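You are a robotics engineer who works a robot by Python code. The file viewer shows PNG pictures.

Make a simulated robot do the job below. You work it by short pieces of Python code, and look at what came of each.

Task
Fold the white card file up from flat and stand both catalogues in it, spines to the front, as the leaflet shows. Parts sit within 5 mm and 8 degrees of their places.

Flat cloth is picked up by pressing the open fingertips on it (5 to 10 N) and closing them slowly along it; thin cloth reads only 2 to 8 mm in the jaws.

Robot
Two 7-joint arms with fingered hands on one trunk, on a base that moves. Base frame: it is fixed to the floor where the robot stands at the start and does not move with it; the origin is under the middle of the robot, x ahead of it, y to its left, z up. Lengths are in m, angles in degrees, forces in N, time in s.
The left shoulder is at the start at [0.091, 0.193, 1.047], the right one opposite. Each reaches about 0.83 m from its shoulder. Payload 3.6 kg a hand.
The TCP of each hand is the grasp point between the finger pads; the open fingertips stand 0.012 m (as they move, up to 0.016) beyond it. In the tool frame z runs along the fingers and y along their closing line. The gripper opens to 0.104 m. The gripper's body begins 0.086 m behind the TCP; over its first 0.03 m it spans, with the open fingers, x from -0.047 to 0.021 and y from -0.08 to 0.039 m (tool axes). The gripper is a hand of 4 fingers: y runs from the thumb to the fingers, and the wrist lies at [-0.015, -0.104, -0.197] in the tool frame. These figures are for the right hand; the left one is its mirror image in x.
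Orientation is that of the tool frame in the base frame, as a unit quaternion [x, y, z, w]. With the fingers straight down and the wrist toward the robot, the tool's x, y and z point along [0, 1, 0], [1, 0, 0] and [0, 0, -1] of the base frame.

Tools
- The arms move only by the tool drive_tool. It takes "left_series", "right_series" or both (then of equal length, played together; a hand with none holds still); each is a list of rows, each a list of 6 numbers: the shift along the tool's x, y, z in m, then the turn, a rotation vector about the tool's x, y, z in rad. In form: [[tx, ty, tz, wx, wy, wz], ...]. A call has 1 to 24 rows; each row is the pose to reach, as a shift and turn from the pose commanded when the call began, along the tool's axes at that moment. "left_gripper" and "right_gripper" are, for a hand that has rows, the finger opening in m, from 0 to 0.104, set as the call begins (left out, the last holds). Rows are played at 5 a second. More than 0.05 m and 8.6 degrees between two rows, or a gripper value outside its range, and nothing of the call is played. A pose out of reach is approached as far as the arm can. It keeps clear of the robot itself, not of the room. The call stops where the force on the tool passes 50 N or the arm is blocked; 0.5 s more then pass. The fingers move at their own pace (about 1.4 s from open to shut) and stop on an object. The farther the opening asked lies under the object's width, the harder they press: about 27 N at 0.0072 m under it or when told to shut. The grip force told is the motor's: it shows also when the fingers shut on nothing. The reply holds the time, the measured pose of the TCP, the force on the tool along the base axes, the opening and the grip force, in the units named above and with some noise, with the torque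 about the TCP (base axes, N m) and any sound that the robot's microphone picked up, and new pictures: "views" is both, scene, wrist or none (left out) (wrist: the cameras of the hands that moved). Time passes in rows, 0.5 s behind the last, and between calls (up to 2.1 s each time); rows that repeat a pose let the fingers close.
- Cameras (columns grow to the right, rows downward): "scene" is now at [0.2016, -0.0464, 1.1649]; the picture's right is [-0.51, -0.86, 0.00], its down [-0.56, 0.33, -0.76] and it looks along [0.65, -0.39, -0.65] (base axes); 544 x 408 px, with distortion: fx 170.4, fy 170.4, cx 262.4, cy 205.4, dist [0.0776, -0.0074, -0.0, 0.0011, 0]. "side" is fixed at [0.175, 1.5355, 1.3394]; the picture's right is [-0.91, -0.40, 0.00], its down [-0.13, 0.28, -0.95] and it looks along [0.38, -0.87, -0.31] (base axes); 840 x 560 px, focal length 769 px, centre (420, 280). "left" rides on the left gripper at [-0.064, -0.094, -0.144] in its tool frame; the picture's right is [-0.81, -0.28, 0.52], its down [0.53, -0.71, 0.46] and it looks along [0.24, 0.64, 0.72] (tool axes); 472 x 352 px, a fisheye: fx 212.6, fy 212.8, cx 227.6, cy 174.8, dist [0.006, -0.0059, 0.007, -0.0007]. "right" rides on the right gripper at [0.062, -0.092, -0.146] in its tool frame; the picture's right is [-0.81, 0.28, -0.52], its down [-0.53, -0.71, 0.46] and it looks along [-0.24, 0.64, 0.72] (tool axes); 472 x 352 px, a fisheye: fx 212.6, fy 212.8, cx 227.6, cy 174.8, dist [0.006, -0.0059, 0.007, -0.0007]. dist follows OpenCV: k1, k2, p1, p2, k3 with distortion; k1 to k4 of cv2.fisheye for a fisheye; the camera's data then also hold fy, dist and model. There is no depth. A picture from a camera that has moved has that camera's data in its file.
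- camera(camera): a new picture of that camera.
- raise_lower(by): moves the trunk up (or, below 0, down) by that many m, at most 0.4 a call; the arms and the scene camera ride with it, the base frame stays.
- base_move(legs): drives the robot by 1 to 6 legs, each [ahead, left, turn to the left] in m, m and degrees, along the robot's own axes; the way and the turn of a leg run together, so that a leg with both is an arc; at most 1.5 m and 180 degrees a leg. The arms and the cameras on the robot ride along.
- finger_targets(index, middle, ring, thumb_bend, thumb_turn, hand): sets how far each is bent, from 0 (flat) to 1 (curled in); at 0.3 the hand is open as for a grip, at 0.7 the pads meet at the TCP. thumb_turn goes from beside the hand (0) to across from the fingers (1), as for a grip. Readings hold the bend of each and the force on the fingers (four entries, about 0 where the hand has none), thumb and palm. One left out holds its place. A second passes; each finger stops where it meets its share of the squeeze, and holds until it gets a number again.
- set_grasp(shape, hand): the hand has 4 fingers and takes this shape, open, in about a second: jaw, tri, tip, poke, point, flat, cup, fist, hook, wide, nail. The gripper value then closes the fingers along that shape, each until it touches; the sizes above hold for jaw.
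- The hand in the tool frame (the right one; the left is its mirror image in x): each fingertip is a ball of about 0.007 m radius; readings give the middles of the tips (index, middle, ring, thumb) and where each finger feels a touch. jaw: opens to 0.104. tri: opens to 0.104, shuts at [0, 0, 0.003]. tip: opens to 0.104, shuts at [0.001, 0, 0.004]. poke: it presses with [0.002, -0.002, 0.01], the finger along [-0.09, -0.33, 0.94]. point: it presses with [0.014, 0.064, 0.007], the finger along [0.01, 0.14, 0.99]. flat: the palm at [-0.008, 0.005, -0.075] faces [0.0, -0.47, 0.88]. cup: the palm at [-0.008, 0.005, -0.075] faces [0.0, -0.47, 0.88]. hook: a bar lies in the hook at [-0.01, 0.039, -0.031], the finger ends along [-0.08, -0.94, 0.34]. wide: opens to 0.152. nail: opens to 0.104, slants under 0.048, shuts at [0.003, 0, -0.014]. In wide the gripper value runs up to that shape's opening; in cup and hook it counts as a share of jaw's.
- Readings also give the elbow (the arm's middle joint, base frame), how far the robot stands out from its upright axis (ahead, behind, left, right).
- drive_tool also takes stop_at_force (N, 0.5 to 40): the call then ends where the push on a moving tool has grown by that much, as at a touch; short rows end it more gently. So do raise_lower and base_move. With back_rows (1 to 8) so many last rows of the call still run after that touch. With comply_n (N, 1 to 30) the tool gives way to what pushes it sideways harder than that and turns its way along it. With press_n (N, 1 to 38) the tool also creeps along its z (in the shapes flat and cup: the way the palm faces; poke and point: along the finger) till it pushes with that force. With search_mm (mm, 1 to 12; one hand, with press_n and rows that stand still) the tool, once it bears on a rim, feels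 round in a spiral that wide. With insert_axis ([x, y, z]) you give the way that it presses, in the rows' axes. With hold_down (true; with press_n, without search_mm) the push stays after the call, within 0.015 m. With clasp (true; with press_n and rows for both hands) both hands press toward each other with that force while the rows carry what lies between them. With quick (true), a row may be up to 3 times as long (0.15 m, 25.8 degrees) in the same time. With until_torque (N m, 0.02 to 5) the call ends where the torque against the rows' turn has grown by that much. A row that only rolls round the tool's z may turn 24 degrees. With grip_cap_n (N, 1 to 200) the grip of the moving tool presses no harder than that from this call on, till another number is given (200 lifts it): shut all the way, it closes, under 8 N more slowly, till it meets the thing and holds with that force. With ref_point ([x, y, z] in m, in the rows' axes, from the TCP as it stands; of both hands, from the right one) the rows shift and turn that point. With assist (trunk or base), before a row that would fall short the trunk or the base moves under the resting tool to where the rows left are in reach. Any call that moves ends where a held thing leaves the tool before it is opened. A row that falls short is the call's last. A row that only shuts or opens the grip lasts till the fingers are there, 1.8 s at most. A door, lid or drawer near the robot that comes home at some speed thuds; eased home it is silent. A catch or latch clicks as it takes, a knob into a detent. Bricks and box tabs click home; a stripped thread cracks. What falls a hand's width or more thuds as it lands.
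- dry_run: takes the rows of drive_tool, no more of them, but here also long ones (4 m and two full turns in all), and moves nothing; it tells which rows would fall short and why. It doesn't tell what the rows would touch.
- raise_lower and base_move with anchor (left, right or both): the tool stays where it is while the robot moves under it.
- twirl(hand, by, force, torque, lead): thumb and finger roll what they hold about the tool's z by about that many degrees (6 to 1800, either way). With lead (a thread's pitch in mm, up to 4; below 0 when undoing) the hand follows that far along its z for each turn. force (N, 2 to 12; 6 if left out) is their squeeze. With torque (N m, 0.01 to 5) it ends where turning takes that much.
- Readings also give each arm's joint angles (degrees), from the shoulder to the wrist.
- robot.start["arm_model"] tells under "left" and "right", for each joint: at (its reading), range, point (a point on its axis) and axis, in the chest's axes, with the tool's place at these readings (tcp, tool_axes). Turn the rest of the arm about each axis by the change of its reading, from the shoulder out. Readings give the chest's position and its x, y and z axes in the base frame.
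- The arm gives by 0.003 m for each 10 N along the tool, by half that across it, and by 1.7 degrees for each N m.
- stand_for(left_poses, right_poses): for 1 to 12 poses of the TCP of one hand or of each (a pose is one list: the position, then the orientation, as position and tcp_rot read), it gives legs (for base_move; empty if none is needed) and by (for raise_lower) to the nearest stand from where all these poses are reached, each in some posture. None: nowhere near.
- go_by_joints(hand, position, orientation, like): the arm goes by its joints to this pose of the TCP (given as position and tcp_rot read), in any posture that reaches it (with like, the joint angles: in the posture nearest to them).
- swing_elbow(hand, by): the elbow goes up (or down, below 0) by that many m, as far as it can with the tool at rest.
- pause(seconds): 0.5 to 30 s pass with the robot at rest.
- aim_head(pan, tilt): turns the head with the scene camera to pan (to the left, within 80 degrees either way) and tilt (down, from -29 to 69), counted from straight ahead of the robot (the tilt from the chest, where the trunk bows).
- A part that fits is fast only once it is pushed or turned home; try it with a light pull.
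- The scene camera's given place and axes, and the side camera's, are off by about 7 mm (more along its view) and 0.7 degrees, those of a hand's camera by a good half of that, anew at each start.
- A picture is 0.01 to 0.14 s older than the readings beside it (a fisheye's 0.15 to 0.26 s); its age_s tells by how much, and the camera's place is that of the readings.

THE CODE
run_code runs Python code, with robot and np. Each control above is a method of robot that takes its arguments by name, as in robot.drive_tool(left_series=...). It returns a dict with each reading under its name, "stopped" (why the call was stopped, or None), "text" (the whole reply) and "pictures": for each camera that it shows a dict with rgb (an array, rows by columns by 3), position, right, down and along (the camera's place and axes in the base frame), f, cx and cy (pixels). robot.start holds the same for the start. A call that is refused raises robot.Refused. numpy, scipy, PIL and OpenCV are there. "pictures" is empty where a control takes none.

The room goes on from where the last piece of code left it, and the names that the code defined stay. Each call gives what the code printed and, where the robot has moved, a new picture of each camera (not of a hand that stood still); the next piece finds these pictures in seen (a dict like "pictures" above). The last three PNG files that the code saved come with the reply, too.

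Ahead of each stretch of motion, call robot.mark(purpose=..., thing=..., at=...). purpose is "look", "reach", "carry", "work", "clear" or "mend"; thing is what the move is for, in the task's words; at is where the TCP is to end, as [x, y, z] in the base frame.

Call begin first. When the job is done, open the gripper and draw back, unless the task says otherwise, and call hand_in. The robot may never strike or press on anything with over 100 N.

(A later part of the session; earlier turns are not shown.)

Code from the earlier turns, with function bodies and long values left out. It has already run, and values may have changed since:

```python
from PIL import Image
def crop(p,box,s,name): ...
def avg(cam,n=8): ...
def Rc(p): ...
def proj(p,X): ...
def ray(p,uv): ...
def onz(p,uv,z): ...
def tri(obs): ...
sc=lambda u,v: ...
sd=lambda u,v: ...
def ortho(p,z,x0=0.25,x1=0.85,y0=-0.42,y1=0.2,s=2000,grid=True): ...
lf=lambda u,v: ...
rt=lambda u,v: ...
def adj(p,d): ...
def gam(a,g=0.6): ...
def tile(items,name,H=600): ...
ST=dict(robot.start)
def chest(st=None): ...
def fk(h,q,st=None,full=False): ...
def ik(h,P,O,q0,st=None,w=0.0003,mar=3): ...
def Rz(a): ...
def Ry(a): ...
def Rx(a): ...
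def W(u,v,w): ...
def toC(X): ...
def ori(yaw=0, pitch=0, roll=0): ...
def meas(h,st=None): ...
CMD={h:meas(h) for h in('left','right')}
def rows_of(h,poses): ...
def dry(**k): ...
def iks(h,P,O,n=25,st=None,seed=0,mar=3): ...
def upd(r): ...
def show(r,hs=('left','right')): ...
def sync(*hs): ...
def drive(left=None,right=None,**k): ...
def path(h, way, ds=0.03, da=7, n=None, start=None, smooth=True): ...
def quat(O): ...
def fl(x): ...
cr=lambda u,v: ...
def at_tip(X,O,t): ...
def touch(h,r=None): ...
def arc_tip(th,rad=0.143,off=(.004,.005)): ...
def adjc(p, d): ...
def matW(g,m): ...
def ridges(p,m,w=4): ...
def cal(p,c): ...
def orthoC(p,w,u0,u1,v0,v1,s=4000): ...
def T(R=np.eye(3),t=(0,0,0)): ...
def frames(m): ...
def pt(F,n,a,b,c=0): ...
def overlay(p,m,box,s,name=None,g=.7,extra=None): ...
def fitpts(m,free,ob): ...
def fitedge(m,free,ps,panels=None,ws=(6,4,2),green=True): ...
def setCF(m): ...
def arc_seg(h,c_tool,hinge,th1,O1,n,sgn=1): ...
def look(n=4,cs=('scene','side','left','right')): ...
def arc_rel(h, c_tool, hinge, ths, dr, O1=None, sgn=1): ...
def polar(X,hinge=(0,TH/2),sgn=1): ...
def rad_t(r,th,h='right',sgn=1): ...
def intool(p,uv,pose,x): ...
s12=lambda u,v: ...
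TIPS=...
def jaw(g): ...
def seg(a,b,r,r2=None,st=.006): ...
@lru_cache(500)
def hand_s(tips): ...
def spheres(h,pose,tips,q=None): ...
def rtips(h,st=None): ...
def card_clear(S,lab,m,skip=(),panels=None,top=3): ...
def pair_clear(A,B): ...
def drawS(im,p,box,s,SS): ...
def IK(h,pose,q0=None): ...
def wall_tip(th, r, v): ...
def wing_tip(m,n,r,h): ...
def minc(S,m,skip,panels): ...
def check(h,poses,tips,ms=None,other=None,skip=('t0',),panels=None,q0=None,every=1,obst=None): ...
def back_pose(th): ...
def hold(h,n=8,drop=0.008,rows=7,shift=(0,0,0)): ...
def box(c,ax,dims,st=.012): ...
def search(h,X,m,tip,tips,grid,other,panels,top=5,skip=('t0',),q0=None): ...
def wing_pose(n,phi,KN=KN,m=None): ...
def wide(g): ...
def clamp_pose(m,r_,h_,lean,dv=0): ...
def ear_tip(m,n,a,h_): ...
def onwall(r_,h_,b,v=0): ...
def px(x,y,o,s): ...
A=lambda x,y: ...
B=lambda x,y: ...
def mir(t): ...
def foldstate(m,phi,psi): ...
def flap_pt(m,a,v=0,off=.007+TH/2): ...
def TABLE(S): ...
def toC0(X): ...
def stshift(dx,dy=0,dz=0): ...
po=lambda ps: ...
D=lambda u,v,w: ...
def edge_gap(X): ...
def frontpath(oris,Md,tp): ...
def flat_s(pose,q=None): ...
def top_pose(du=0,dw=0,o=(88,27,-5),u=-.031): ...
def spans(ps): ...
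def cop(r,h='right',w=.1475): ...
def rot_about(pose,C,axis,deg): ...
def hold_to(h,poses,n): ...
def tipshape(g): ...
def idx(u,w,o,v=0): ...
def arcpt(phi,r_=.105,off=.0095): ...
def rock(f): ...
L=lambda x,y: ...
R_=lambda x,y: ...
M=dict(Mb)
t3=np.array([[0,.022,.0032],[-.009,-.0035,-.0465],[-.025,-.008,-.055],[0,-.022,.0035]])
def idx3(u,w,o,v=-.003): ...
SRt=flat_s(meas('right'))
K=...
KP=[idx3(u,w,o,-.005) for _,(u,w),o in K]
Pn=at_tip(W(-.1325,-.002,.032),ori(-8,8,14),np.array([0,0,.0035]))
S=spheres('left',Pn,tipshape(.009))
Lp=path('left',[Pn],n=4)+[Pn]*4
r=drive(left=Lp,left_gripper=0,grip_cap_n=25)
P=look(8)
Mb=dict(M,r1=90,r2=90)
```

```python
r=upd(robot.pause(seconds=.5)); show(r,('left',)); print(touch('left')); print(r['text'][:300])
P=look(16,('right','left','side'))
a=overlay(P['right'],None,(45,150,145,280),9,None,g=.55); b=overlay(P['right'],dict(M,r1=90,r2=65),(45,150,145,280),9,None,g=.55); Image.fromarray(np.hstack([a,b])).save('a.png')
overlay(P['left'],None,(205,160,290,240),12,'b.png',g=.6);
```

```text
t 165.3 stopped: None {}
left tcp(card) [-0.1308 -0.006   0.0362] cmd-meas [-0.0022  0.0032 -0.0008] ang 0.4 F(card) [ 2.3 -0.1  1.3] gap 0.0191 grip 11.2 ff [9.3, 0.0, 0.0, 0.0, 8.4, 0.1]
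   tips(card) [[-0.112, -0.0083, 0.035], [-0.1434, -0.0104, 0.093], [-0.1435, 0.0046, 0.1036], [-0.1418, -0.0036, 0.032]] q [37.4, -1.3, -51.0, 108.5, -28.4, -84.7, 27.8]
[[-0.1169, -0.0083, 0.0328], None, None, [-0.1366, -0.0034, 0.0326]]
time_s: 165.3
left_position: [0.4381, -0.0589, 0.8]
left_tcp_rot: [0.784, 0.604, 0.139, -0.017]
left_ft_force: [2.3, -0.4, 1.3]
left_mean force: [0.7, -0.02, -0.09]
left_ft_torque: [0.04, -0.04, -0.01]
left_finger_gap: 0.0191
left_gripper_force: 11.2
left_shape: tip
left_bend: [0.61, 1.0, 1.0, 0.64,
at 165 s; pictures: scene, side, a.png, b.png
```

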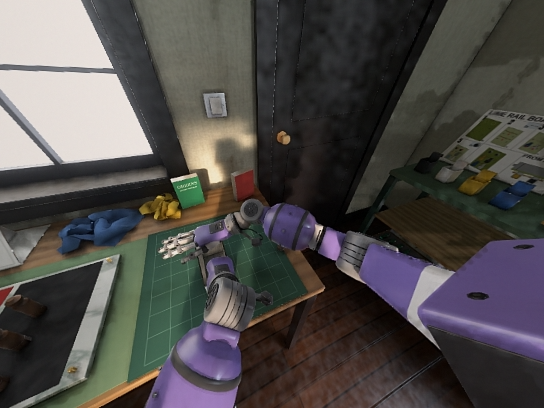

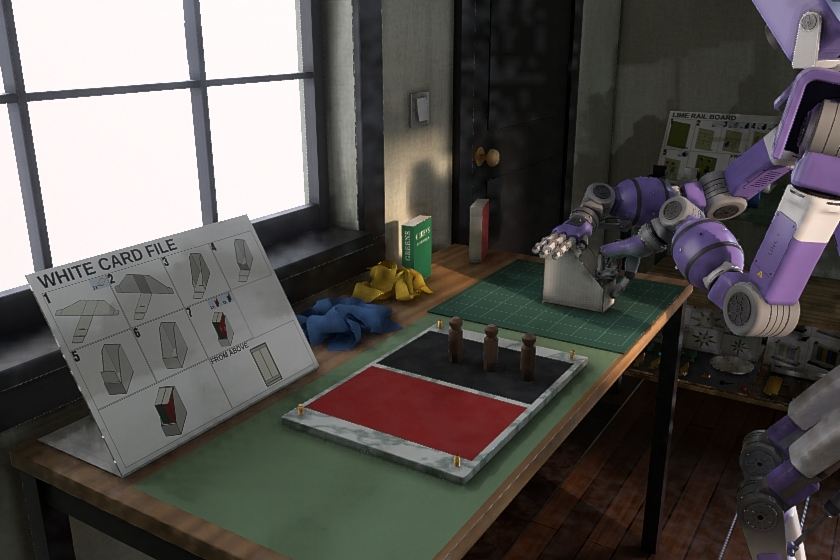

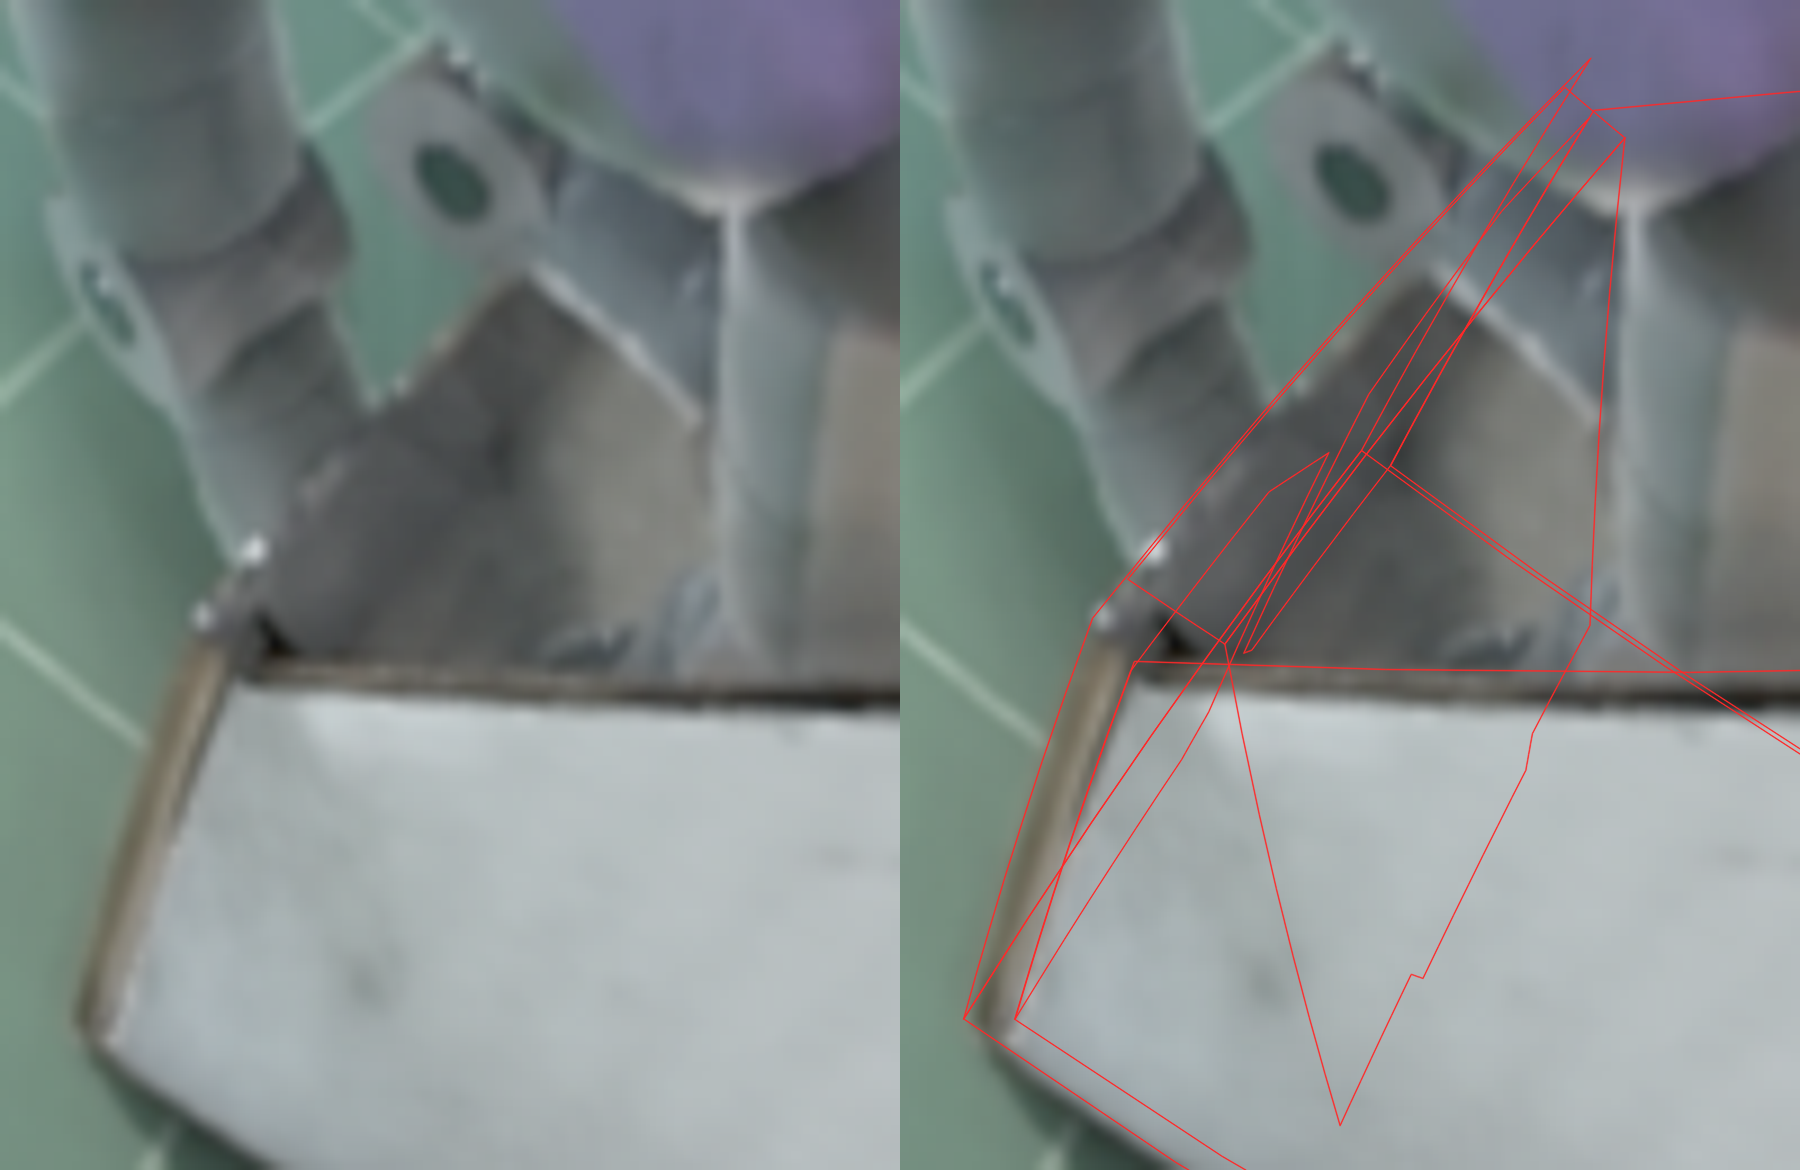

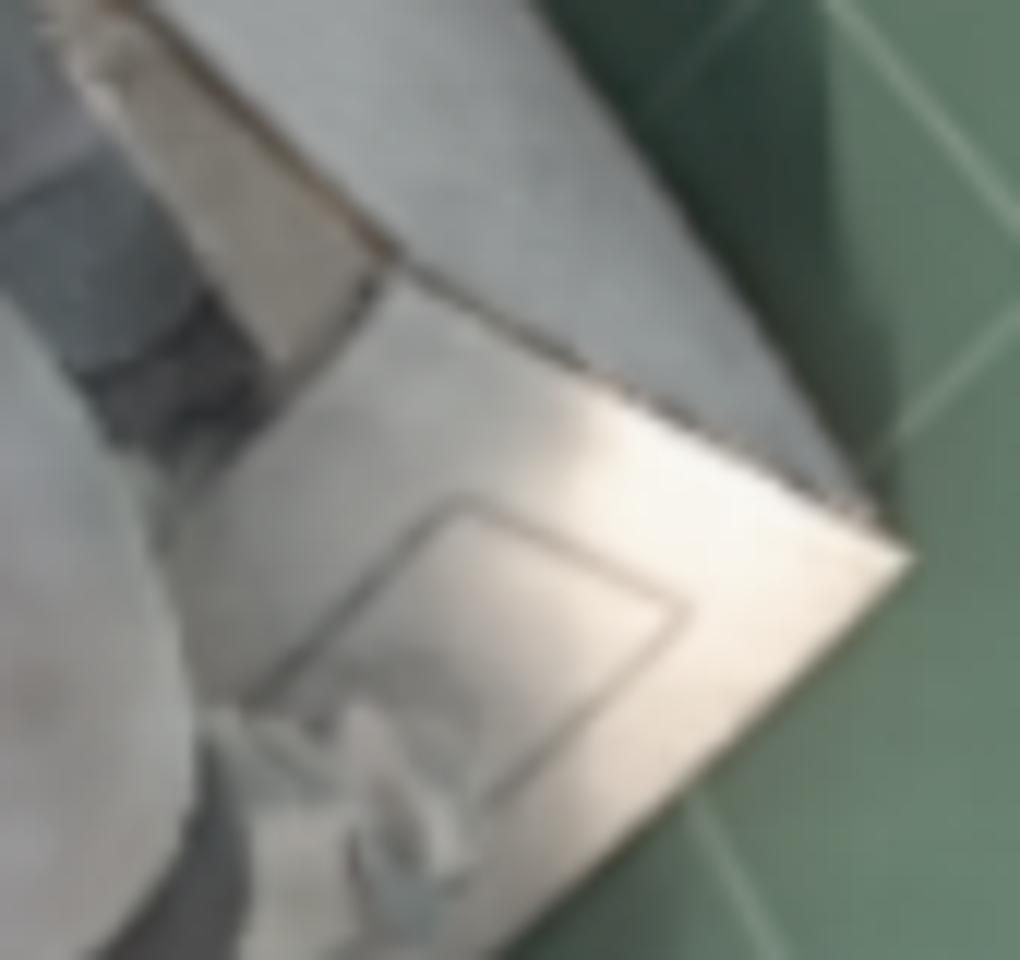

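```python
Cth=W(-.1418,-.0035,.032)
p1=rot_about(CMD['left'],Cth,D(0,1,0),-8); p1=(p1[0]+D(-.001,0,.001),p1[1])
it=np.array(ST['left_fingertips'][0]); print(toC(p1[0]+p1[1]@it)-toC(CMD['left'][0]+CMD['left'][1]@it))
def snd(r): return [l for l in r['text'].split('\n') if any(k in l.lower() for k in('sound','heard','click','thud','crack'))]
r=drive(left=path('left',[p1],n=5)+[p1]); show(r); print(touch('left'),snd(r))
```

```text
[-0.0016 -0.      0.0048]
t 167.0 stopped: None {}
left tcp(card) [-0.1314 -0.0044  0.0357] cmd-meas [-0.0033  0.0017  0.0018] ang 0.2 F(card) [ 1.8 -1.2  0.4] gap 0.0193 grip 10.8 ff [8.5, 0.1, 0.0, 0.1, 8.0, 0.0]
   tips(card) [[-0.1153, -0.0059, 0.0376], [-0.1512, -0.0089, 0.0915], [-0.1527, 0.0057, 0.1018], [-0.1417, -0.0022, 0.03]] q [34.6, 1.4, -54.2, 109.7, -36.3, -78.8, 33.5]
right tcp(card) [-0.0376  0.0373  0.0677] cmd-meas [-0.004   0.0005 -0.0135] ang 1.7 F(card) [ 2.   1.9 29.6] gap 0.0959 grip 0.1 ff [0.1, 10.9, 1.5, 0.1, 0.0, 18.1]
   tips(card) [[-0.0528, 0.1131, 0.1307], [-0.0285, 0.1225, 0.1342], [-0.0077, 0.1109, 0.1371], [-0.0831, 0.0685, 0.1296]] q [63.4, 32.5, -45.1, 82.8, 101.2, -50.5, -71.9]
[[-0.1178, -0.0063, 0.0353], None, None, [-0.1365, -0.0042, 0.0311]] []
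at 167 s; pictures: scene, left, side
```

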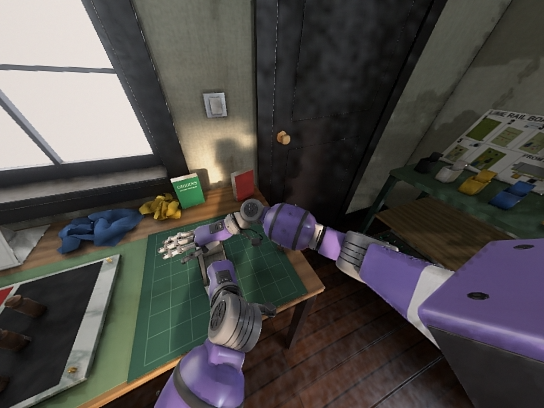

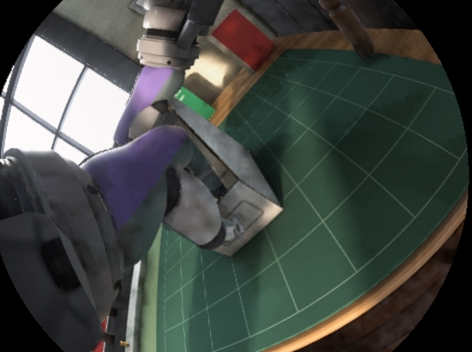

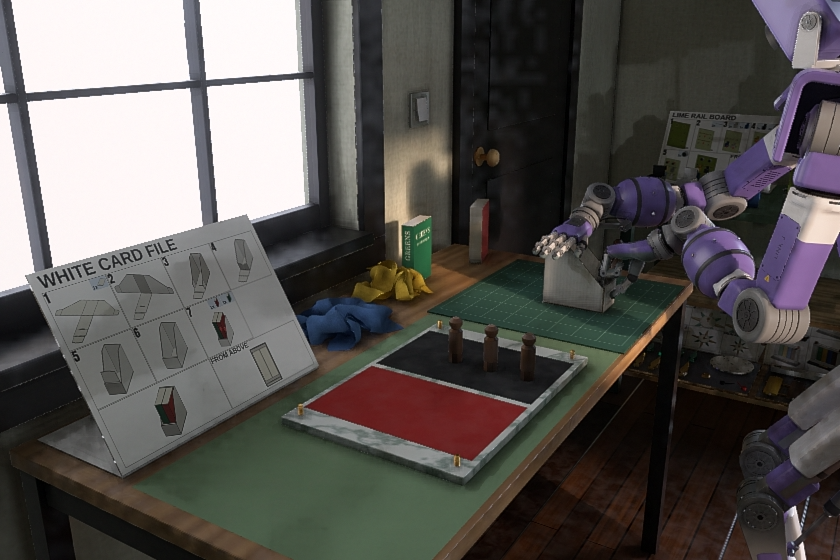

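```python
p1=rot_about(CMD['left'],W(-.118,-.006,.035),D(0,1,0),6); p1=(p1[0]+D(-.008,0,-.003),p1[1])
r=drive(left=path('left',[p1],n=6)+[p1],grip_cap_n=200,stop_at_force=14); show(r); print(touch('left'),snd(r))
P=look(8,('right','left','side'))
overlay(P['right'],None,(30,130,160,290),6,'a.png',g=.55);overlay(P['side'],M,(530,200,680,330),7,'b.png');
```

```text
t 168.9 stopped: None {}
left tcp(card) [-0.1352 -0.0052  0.0367] cmd-meas [-0.0071  0.0025 -0.0004] ang 0.9 F(card) [12.4 -1.4  0.8] gap 0.0169 grip 27.3 ff [28.3, 0.1, 0.0, 0.0, 15.7, 0.0]
   tips(card) [[-0.1166, -0.0063, 0.0366], [-0.1501, -0.0098, 0.094], [-0.1506, 0.0046, 0.1045], [-0.1419, -0.0042, 0.0347]] q [36.3, 0.2, -52.9, 110.2, -31.2, -83.6, 29.9]
right tcp(card) [-0.0375  0.0379  0.0682] cmd-meas [-0.0041 -0.0001 -0.014 ] ang 1.5 F(card) [ 0.5  2.6 31.7] gap 0.0959 grip 0.2 ff [0.0, 15.1, 2.6, 0.0, 0.1, 14.7]
   tips(card) [[-0.0528, 0.1133, 0.1316], [-0.0287, 0.1241, 0.1377], [-0.0085, 0.1116, 0.1387], [-0.0832, 0.0687, 0.1301]] q [63.2, 32.6, -45.0, 83.2, 101.2, -50.2, -71.9]
[[-0.1203, -0.0076, 0.0348], None, None, [-0.1387, -0.0045, 0.0343]] []
at 169 s; pictures: scene, left, side, a.png, b.png
```

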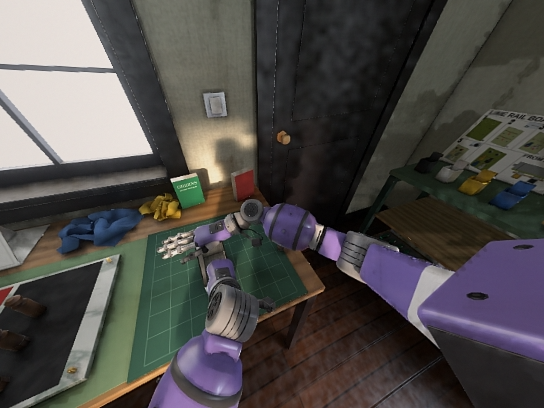

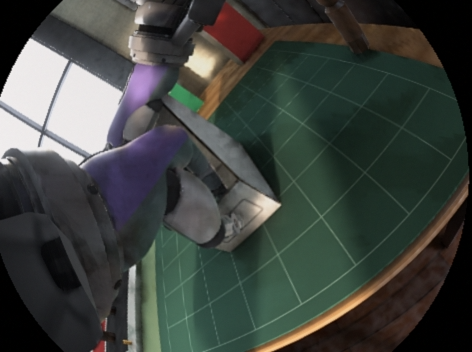

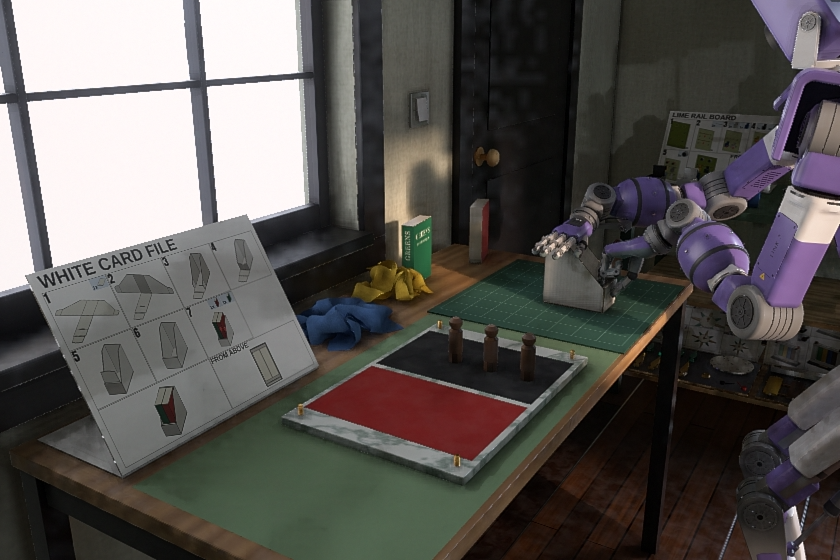

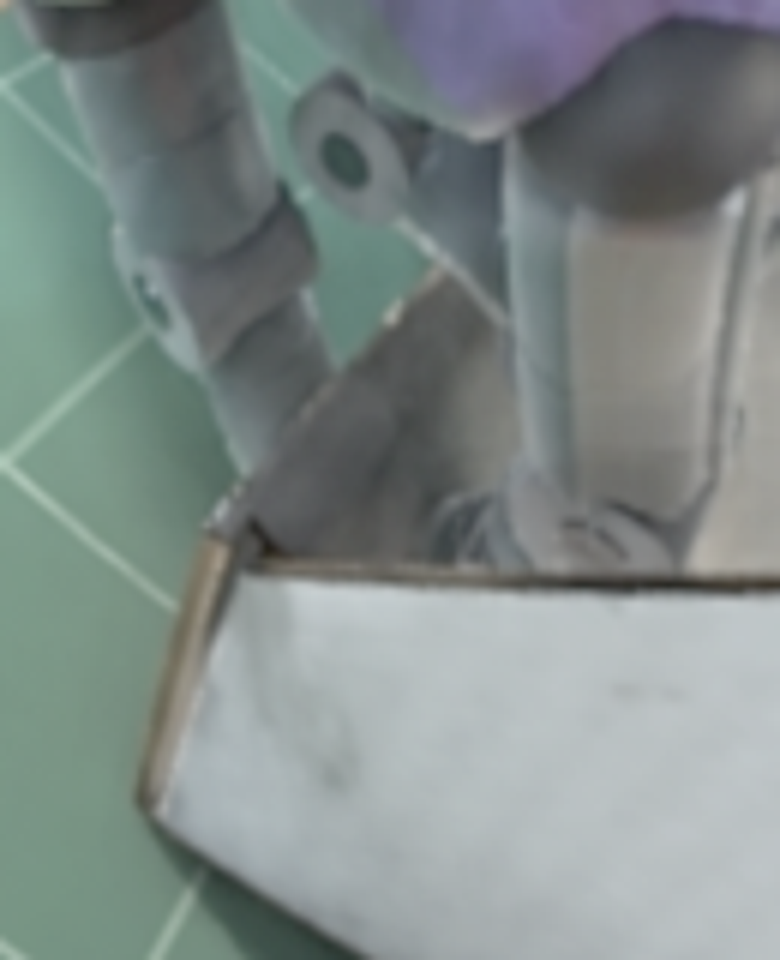

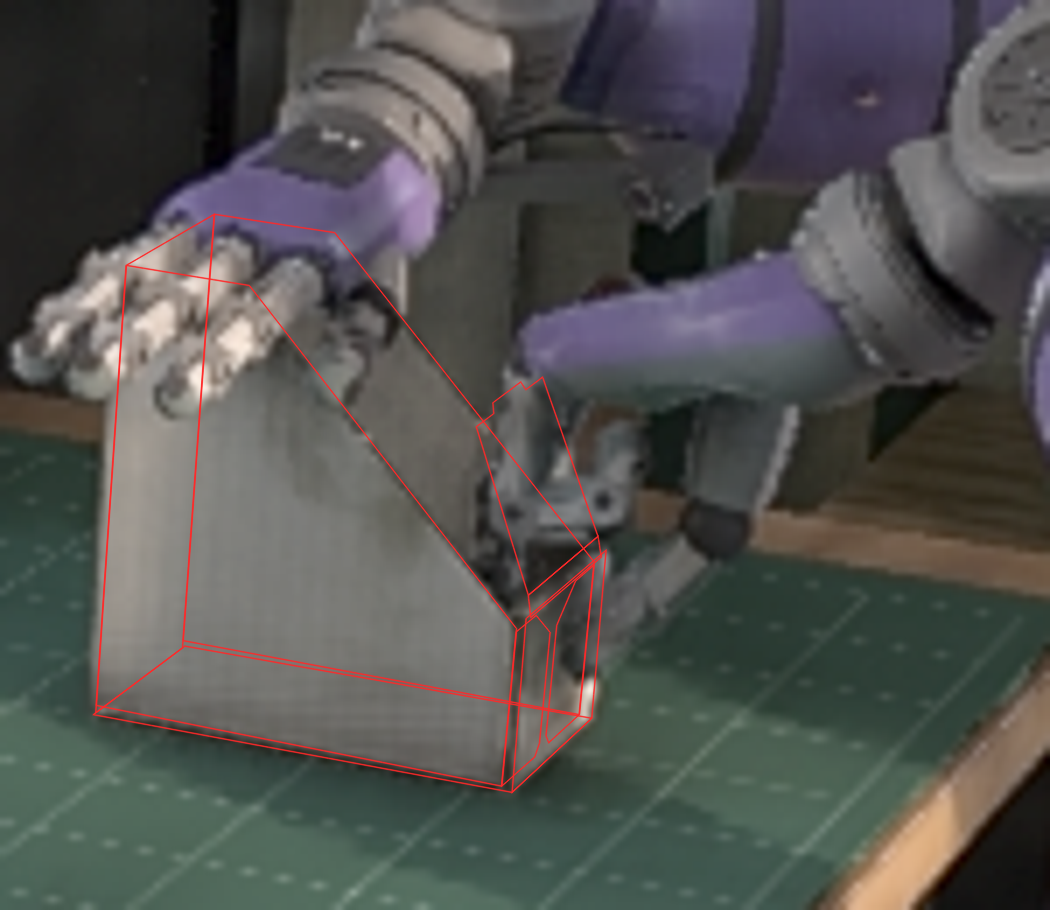

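```python
sync('left')
way=[(W(-.128,-.004,.042),ori(-8,12,14)),(W(-.126,-.004,.054),ori(-8,16,13)),(W(-.127,-.005,.068),ori(-8,20,12)),(W(-.138,-.006,.083),ori(-7,22,10)),(W(-.156,-.008,.100),ori(-6,23,8)),(W(-.178,-.010,.116),ori(-5,24,6))]
for w_ in way: print(pair_clear(spheres('left',w_,tipshape(.04)),SRt),end=' ')
print(pair_clear(spheres('left',way[-1],TIPS['open']),SRt))
robot.mark(purpose='mend',thing='card file inner flap',at=fl(way[-1][0]))
r=drive(left=[(CMD['left'][0]+D(.001,0,0),CMD['left'][1])]+way,left_gripper=.036); show(r); print(snd(r))
if r['stopped']:
    k=int(np.argmin([np.linalg.norm(w_[0]-meas('left')[0]) for w_ in way])); r=drive(left=way[k+1:]); show(r,('left',))
P=look(8); Mb=dict(M,front=50,r1=60,r2=10,eL=78,eR=78)
overlay(P['right'],Mb,(0,30,240,330),3.5,'b.png',g=.8);overlay(P['left'],Mb,(160,100,340,320),5,'c.png',g=.8);overlay(P['side'],Mb,(530,200,680,330),7,'a.png');
```

```text
(18, 'f2', 'th') (17, 'f2', 'th') (17, 'f2', 'th') (23, 'f0', 'th') (36, 'f0', 'th') (56, 'f0', 'th') (26, 't2', 'th')
t 170.9 stopped: None {}
left tcp(card) [-0.1823 -0.0085  0.1171] cmd-meas [ 0.0043 -0.0015 -0.0011] ang 0.7 F(card) [-0.4 -0.1  0.1] gap 0.0326 grip 0.0 ff [0.0, 0.1, 0.1, 0.0, 0.0, 0.1]
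   tips(card) [[-0.1578, -0.0097, 0.1243], [-0.2044, -0.0023, 0.1585], [-0.2094, 0.0131, 0.1677], [-0.2038, -0.0067, 0.1044]] q [29.2, 3.9, -57.8, 129.9, -40.2, -84.0, 33.8]
right tcp(card) [-0.0377  0.0374  0.0679] cmd-meas [-0.0039  0.0004 -0.0137] ang 1.7 F(card) [ 1.9  1.9 30.8] gap 0.0959 grip 0.0 ff [0.1, 10.3, 3.0, 0.0, 0.1, 16.8]
   tips(card) [[-0.053, 0.113, 0.131], [-0.0303, 0.1226, 0.1344], [-0.0082, 0.1115, 0.1366], [-0.0833, 0.0685, 0.1298]] q [63.3, 32.5, -45.1, 82.8, 101.2, -50.5, -71.9]
[]
at 171 s; pictures: scene, left, side, b.png, c.png, a.png
```

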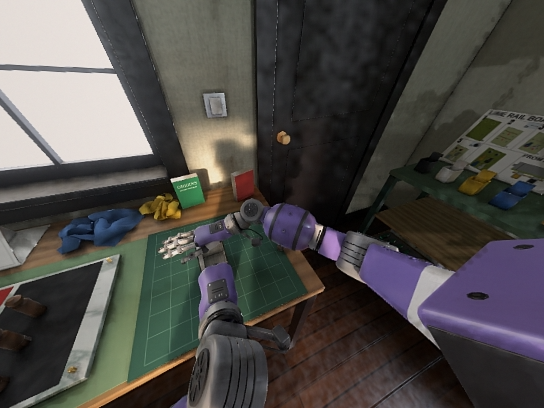

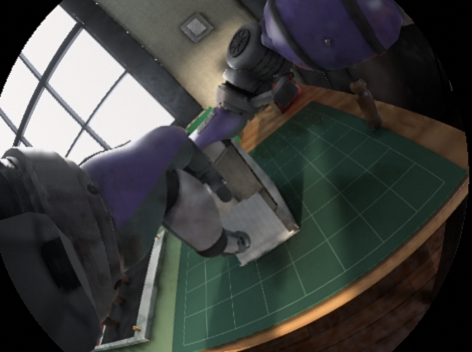

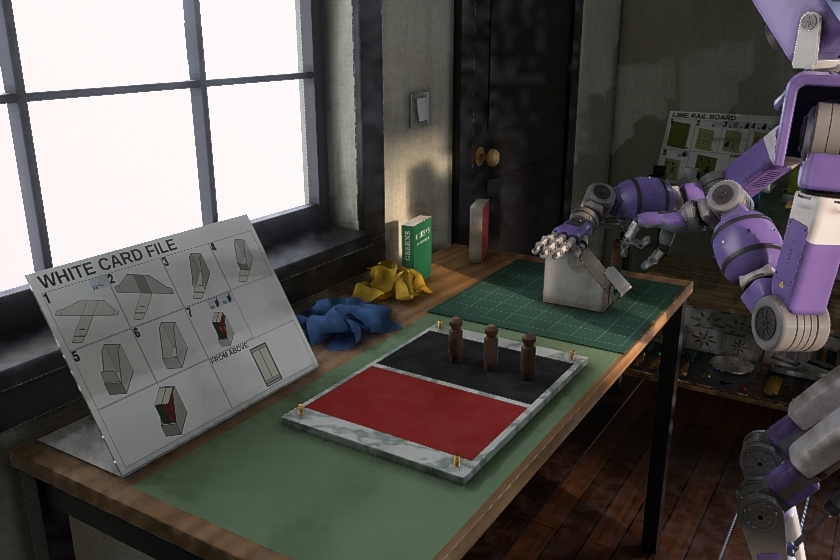

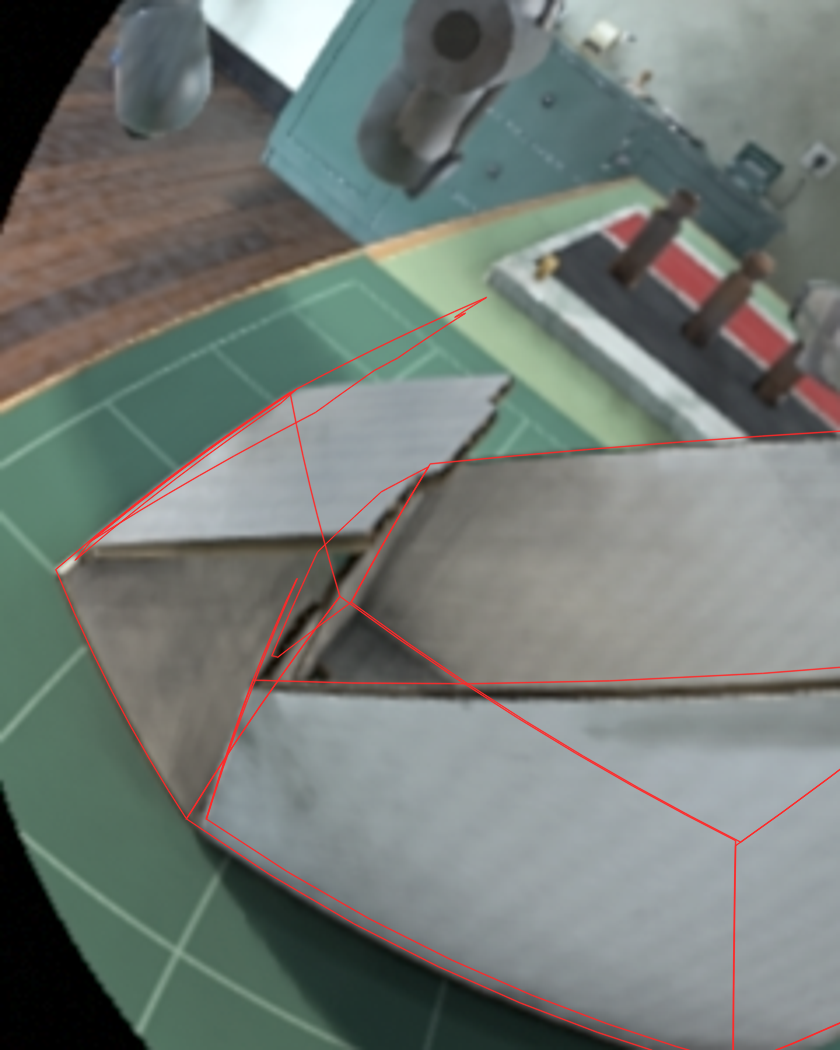

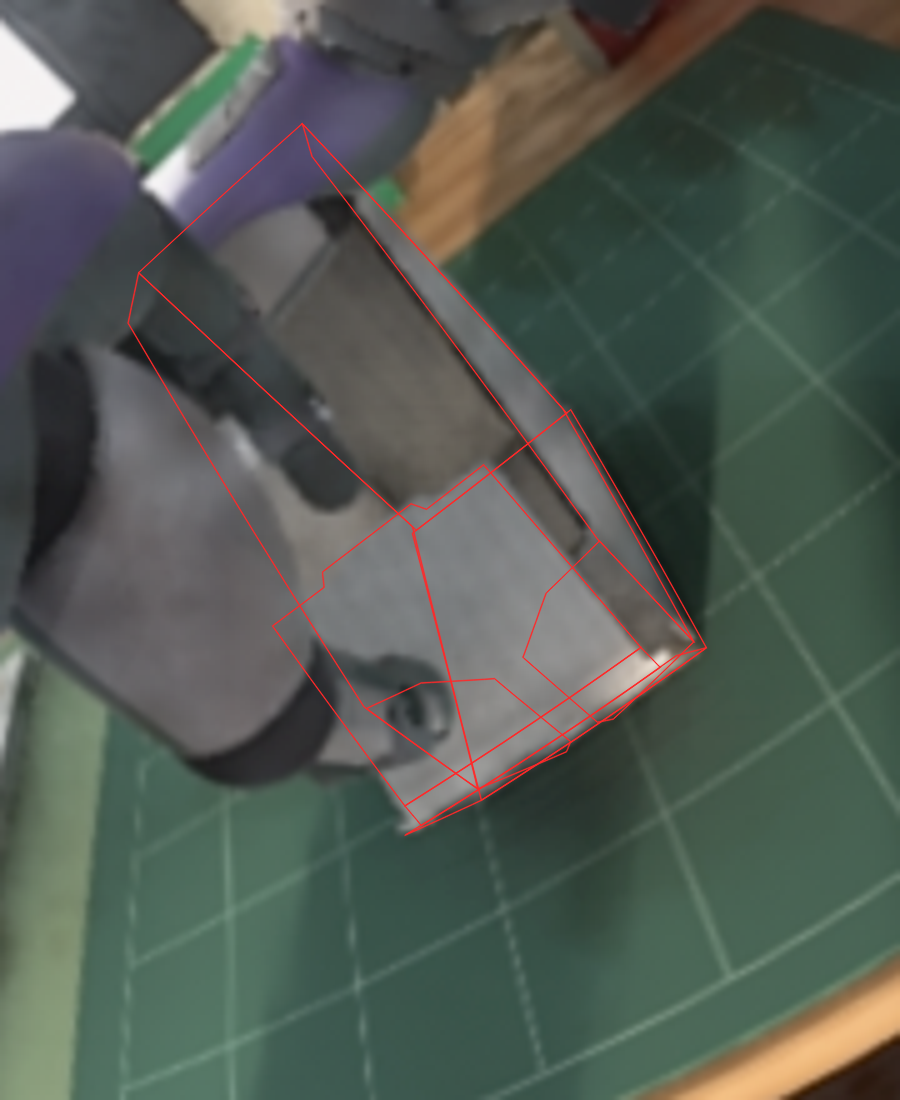

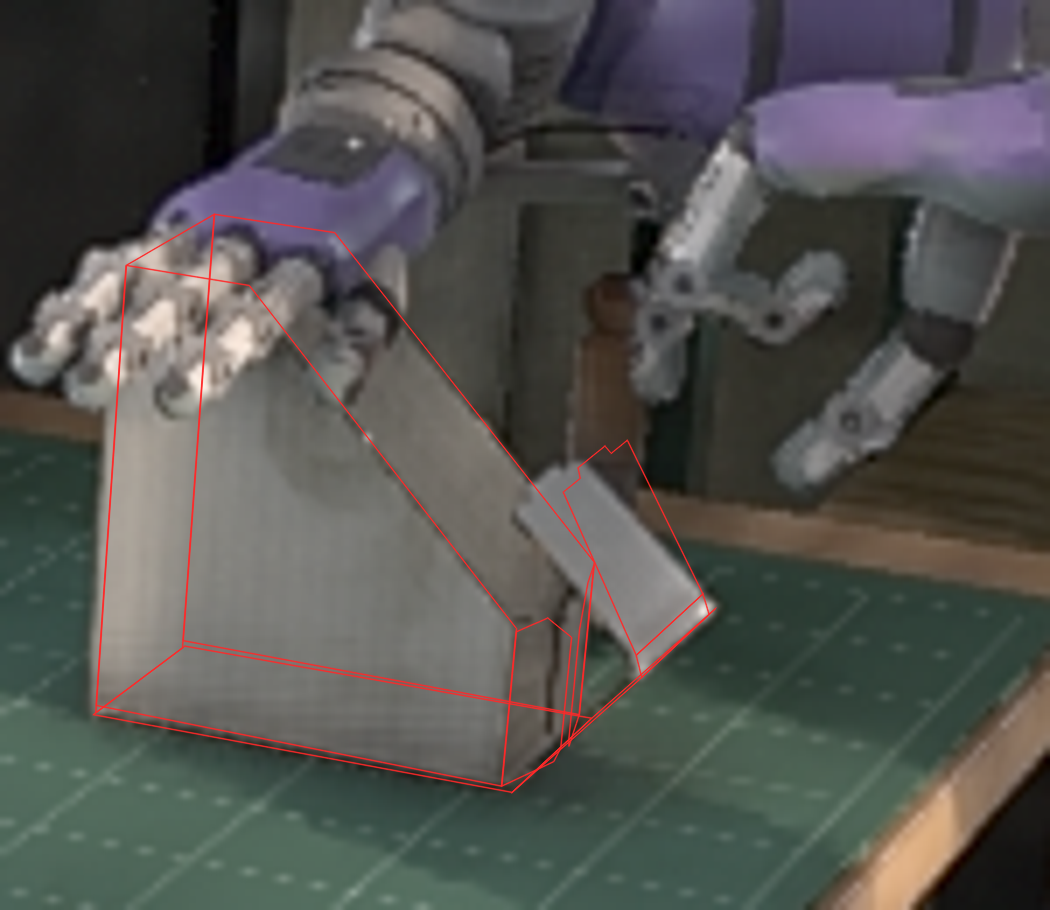

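```python
r=upd(robot.set_grasp(shape='jaw',hand='left')); sync('left'); show(r,('left',))
tj=np.array([[.006,.0235,.004],[-.011,.0235,.004],[-.028,.024,.0005],[0,-.0235,.003]]); tm=np.array([0,.0235,.004])
def fj(u,w,pitch,v=-.0135,yaw=-2,roll=2): return at_tip(W(u,v,w),ori(yaw,pitch,roll),tm)
KJ=[((-.156,.094,32),50,80,10),((-.146,.072,34),50,80,10),((-.122,.068,33),66,88,11),((-.103,.065,28),89,78,10),((-.099,.050,18),90,100,13),((-.097,.033,6),90,114,15),((-.097,.015,-6),90,126,20)]
KP=[fj(*k[0]) for k in KJ]; q=None
fin=at_tip(W(-.1325,-.0135,.0185),ori(-2,-6,2),np.array([0,0,.0035]))
for ps,k,t_ in list(zip(KP,KJ,[tj]*7))+[(fin,(0,90,90,90),np.array(jaw(.009)))]:
    q,ok,_=IK('left',ps,q); S=spheres('left',ps,t_); m=dict(M,front=k[1],r1=k[2],r2=k[3],sL=89.6,sR=89.6)
    print(ok,q.round(0).astype(int),card_clear(*S,m,top=5),pair_clear(S,SRt),'thumb',toC(ps[0]+ps[1]@mir(t_)[3]).round(4))
dry(left=path('left',KP,ds=.01,da=5)+[fin]);
```

```text
t 171.8 stopped: None {}
left tcp(card) [-0.1819 -0.0087  0.1169] cmd-meas [0. 0. 0.] ang 0.0 F(card) [-0.1  0.1 -0.3] gap 0.094 grip 0.0 ff [0.0, 0.0, 0.0, 0.0, 0.0, 0.0]
   tips(card) [[-0.1305, -0.0176, 0.1337], [-0.1302, -0.0019, 0.1353], [-0.1323, 0.0152, 0.1376], [-0.2348, -0.0041, 0.0913]] q [29.3, 3.8, -57.8, 129.8, -40.1, -84.1, 33.8]
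True [ 26  10 -60 124 -50 -70  51] [('flap', (20, 't0')), ('front', (28, 't3')), ('rim', (29, 't3')), ('sR', (40, 't0')), ('eR', (40, 't0'))] (58, 'f2', 'th') thumb [-0.1964 -0.0121  0.0699]
True [ 26  11 -60 118 -53 -65  57] [('flap', (-3, 't1')), ('front', (7, 't3')), ('rim', (8, 't3')), ('eR', (16, 't0')), ('eL', (21, 't2'))] (55, 'f2', 'th') thumb [-0.1855 -0.0122  0.0465]
True [ 29  10 -58 115 -49 -65  56] [('flap', (-2, 't0')), ('front', (0, 't3')), ('rim', (1, 't3')), ('sR', (10, 't0')), ('eR', (11, 't0'))] (33, 'f2', 'th') thumb [-0.1619 -0.0121  0.0432]
True [ 33   7 -56 114 -40 -68  50] [('flap', (-2, 't0')), ('front', (1, 't3')), ('eR', (4, 't3')), ('rim', (7, 't3')), ('sR', (7, 'f0'))] (14, 'f2', 'th') thumb [-0.1449 -0.0121  0.0438]
True [ 36   4 -52 112 -29 -75  43] [('flap', (0, 't0')), ('front', (1, 't3')), ('eR', (4, 't3')), ('sR', (6, 'f0')), ('sL', (10, 'f2'))] (13, 'f2', 'th') thumb [-0.144  -0.012   0.0364]
True [ 39  -1 -47 108 -19 -84  35] [('flap', (-3, 't0')), ('front', (1, 't3')), ('eR', (3, 't3')), ('sR', (5, 'f0')), ('sL', (8, 'f2'))] (6, 'palm', 'th') thumb [-0.1438 -0.0119  0.0291]
True [ 43  -6 -41 101 -12 -91  30] [('sR', (-2, 'palm')), ('flap', (-1, 't0')), ('front', (0, 't3')), ('eR', (3, 't3')), ('base', (5, 't0'))] (3, 'palm', 'th') thumb [-0.1436 -0.0119  0.0209]
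True [ 41  -5 -42 103 -13 -92  30] [('flap', (0, 't0')), ('front', (1, 't3')), ('sR', (3, 'palm')), ('eR', (3, 't0')), ('eL', (5, 't2'))] (11, 'palm', 'th') thumb [-0.1449 -0.013   0.0191]
every row is in reach
left fingertips at the last pose, as now bent (base frame): [[0.491, -0.083, 0.776], [0.494, -0.066, 0.775], [0.499, -0.05, 0.779], [0.376, -0.057, 0.79]]
at 174 s; pictures: scene, left, side
```

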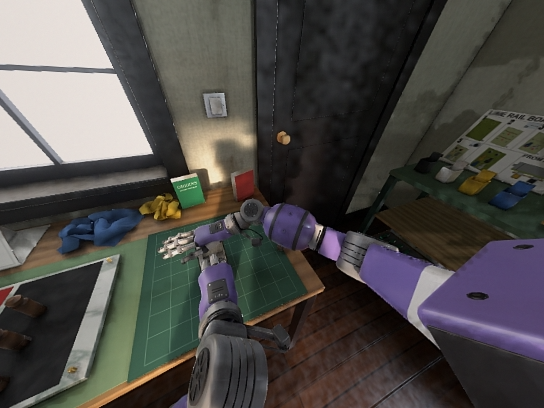

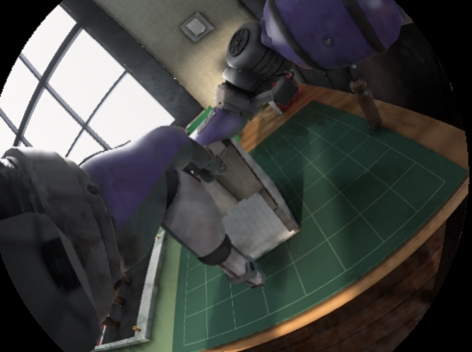

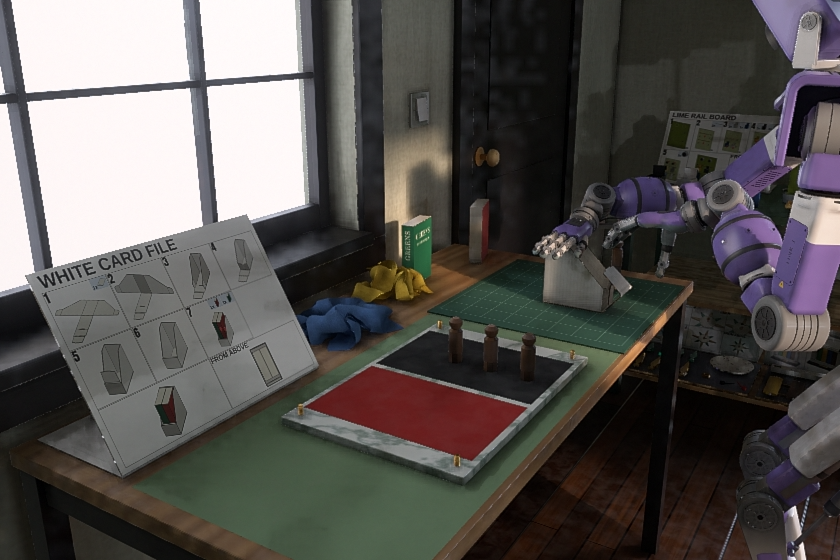

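```python
KJ=[(-.156,.094,32),(-.146,.073,34),(-.122,.068,33),(-.103,.065,28),(-.099,.050,19),(-.097,.033,9),(-.097,.016,1)]
KP=[fj(*k,v=-.0145,yaw=-1,roll=0) for k in KJ]
Lp=path('left',KP[:2],ds=.012,da=5)+path('left',KP[2:5],ds=.008,da=4,start=KP[1]); print(len(Lp))
robot.mark(purpose='work',thing='card file inner flap',at=fl(KP[-1][0]))
r=drive(left=Lp,left_gripper=.033,grip_cap_n=6.5); show(r); print(touch('left'),snd(r))
P=look(8); Mb=dict(M,front=90,r1=100,r2=13)
overlay(P['right'],Mb,(0,60,240,330),4,'b.png',g=.7);overlay(P['left'],Mb,(160,100,340,320),5,'c.png',g=.7);overlay(P['side'],Mb,(530,200,680,330),7,'a.png');
```

```text
13
t 176.9 stopped: None {}
left tcp(card) [-0.1229 -0.015   0.0448] cmd-meas [0.0004 0.0009 0.0013] ang 0.2 F(card) [-0.6  0.   0.4] gap 0.0312 grip 0.0 ff [0.4, 0.3, 0.0, 0.1, 1.0, 0.0]
   tips(card) [[-0.1001, -0.0212, 0.0488], [-0.0983, -0.0042, 0.0494], [-0.0988, 0.0134, 0.052], [-0.1446, -0.0141, 0.035]] q [34.2, 4.0, -51.4, 112.7, -30.1, -72.6, 43.9]
right tcp(card) [-0.0378  0.037   0.0675] cmd-meas [-0.0038  0.0008 -0.0133] ang 1.9 F(card) [ 0.9  1.6 31. ] gap 0.0959 grip 0.0 ff [0.0, 6.7, 4.1, 0.0, 0.1, 19.6]
   tips(card) [[-0.0528, 0.1128, 0.1304], [-0.0303, 0.1214, 0.1358], [-0.0073, 0.1098, 0.1365], [-0.0834, 0.0684, 0.1292]] q [63.3, 32.6, -45.1, 82.9, 101.0, -50.4, -71.9]
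[[-0.1024, -0.0207, 0.0439], [-0.1003, -0.0032, 0.0413], None, [-0.1372, -0.014, 0.0339]] []
at 177 s; pictures: scene, left, side, b.png, c.png, a.png
```

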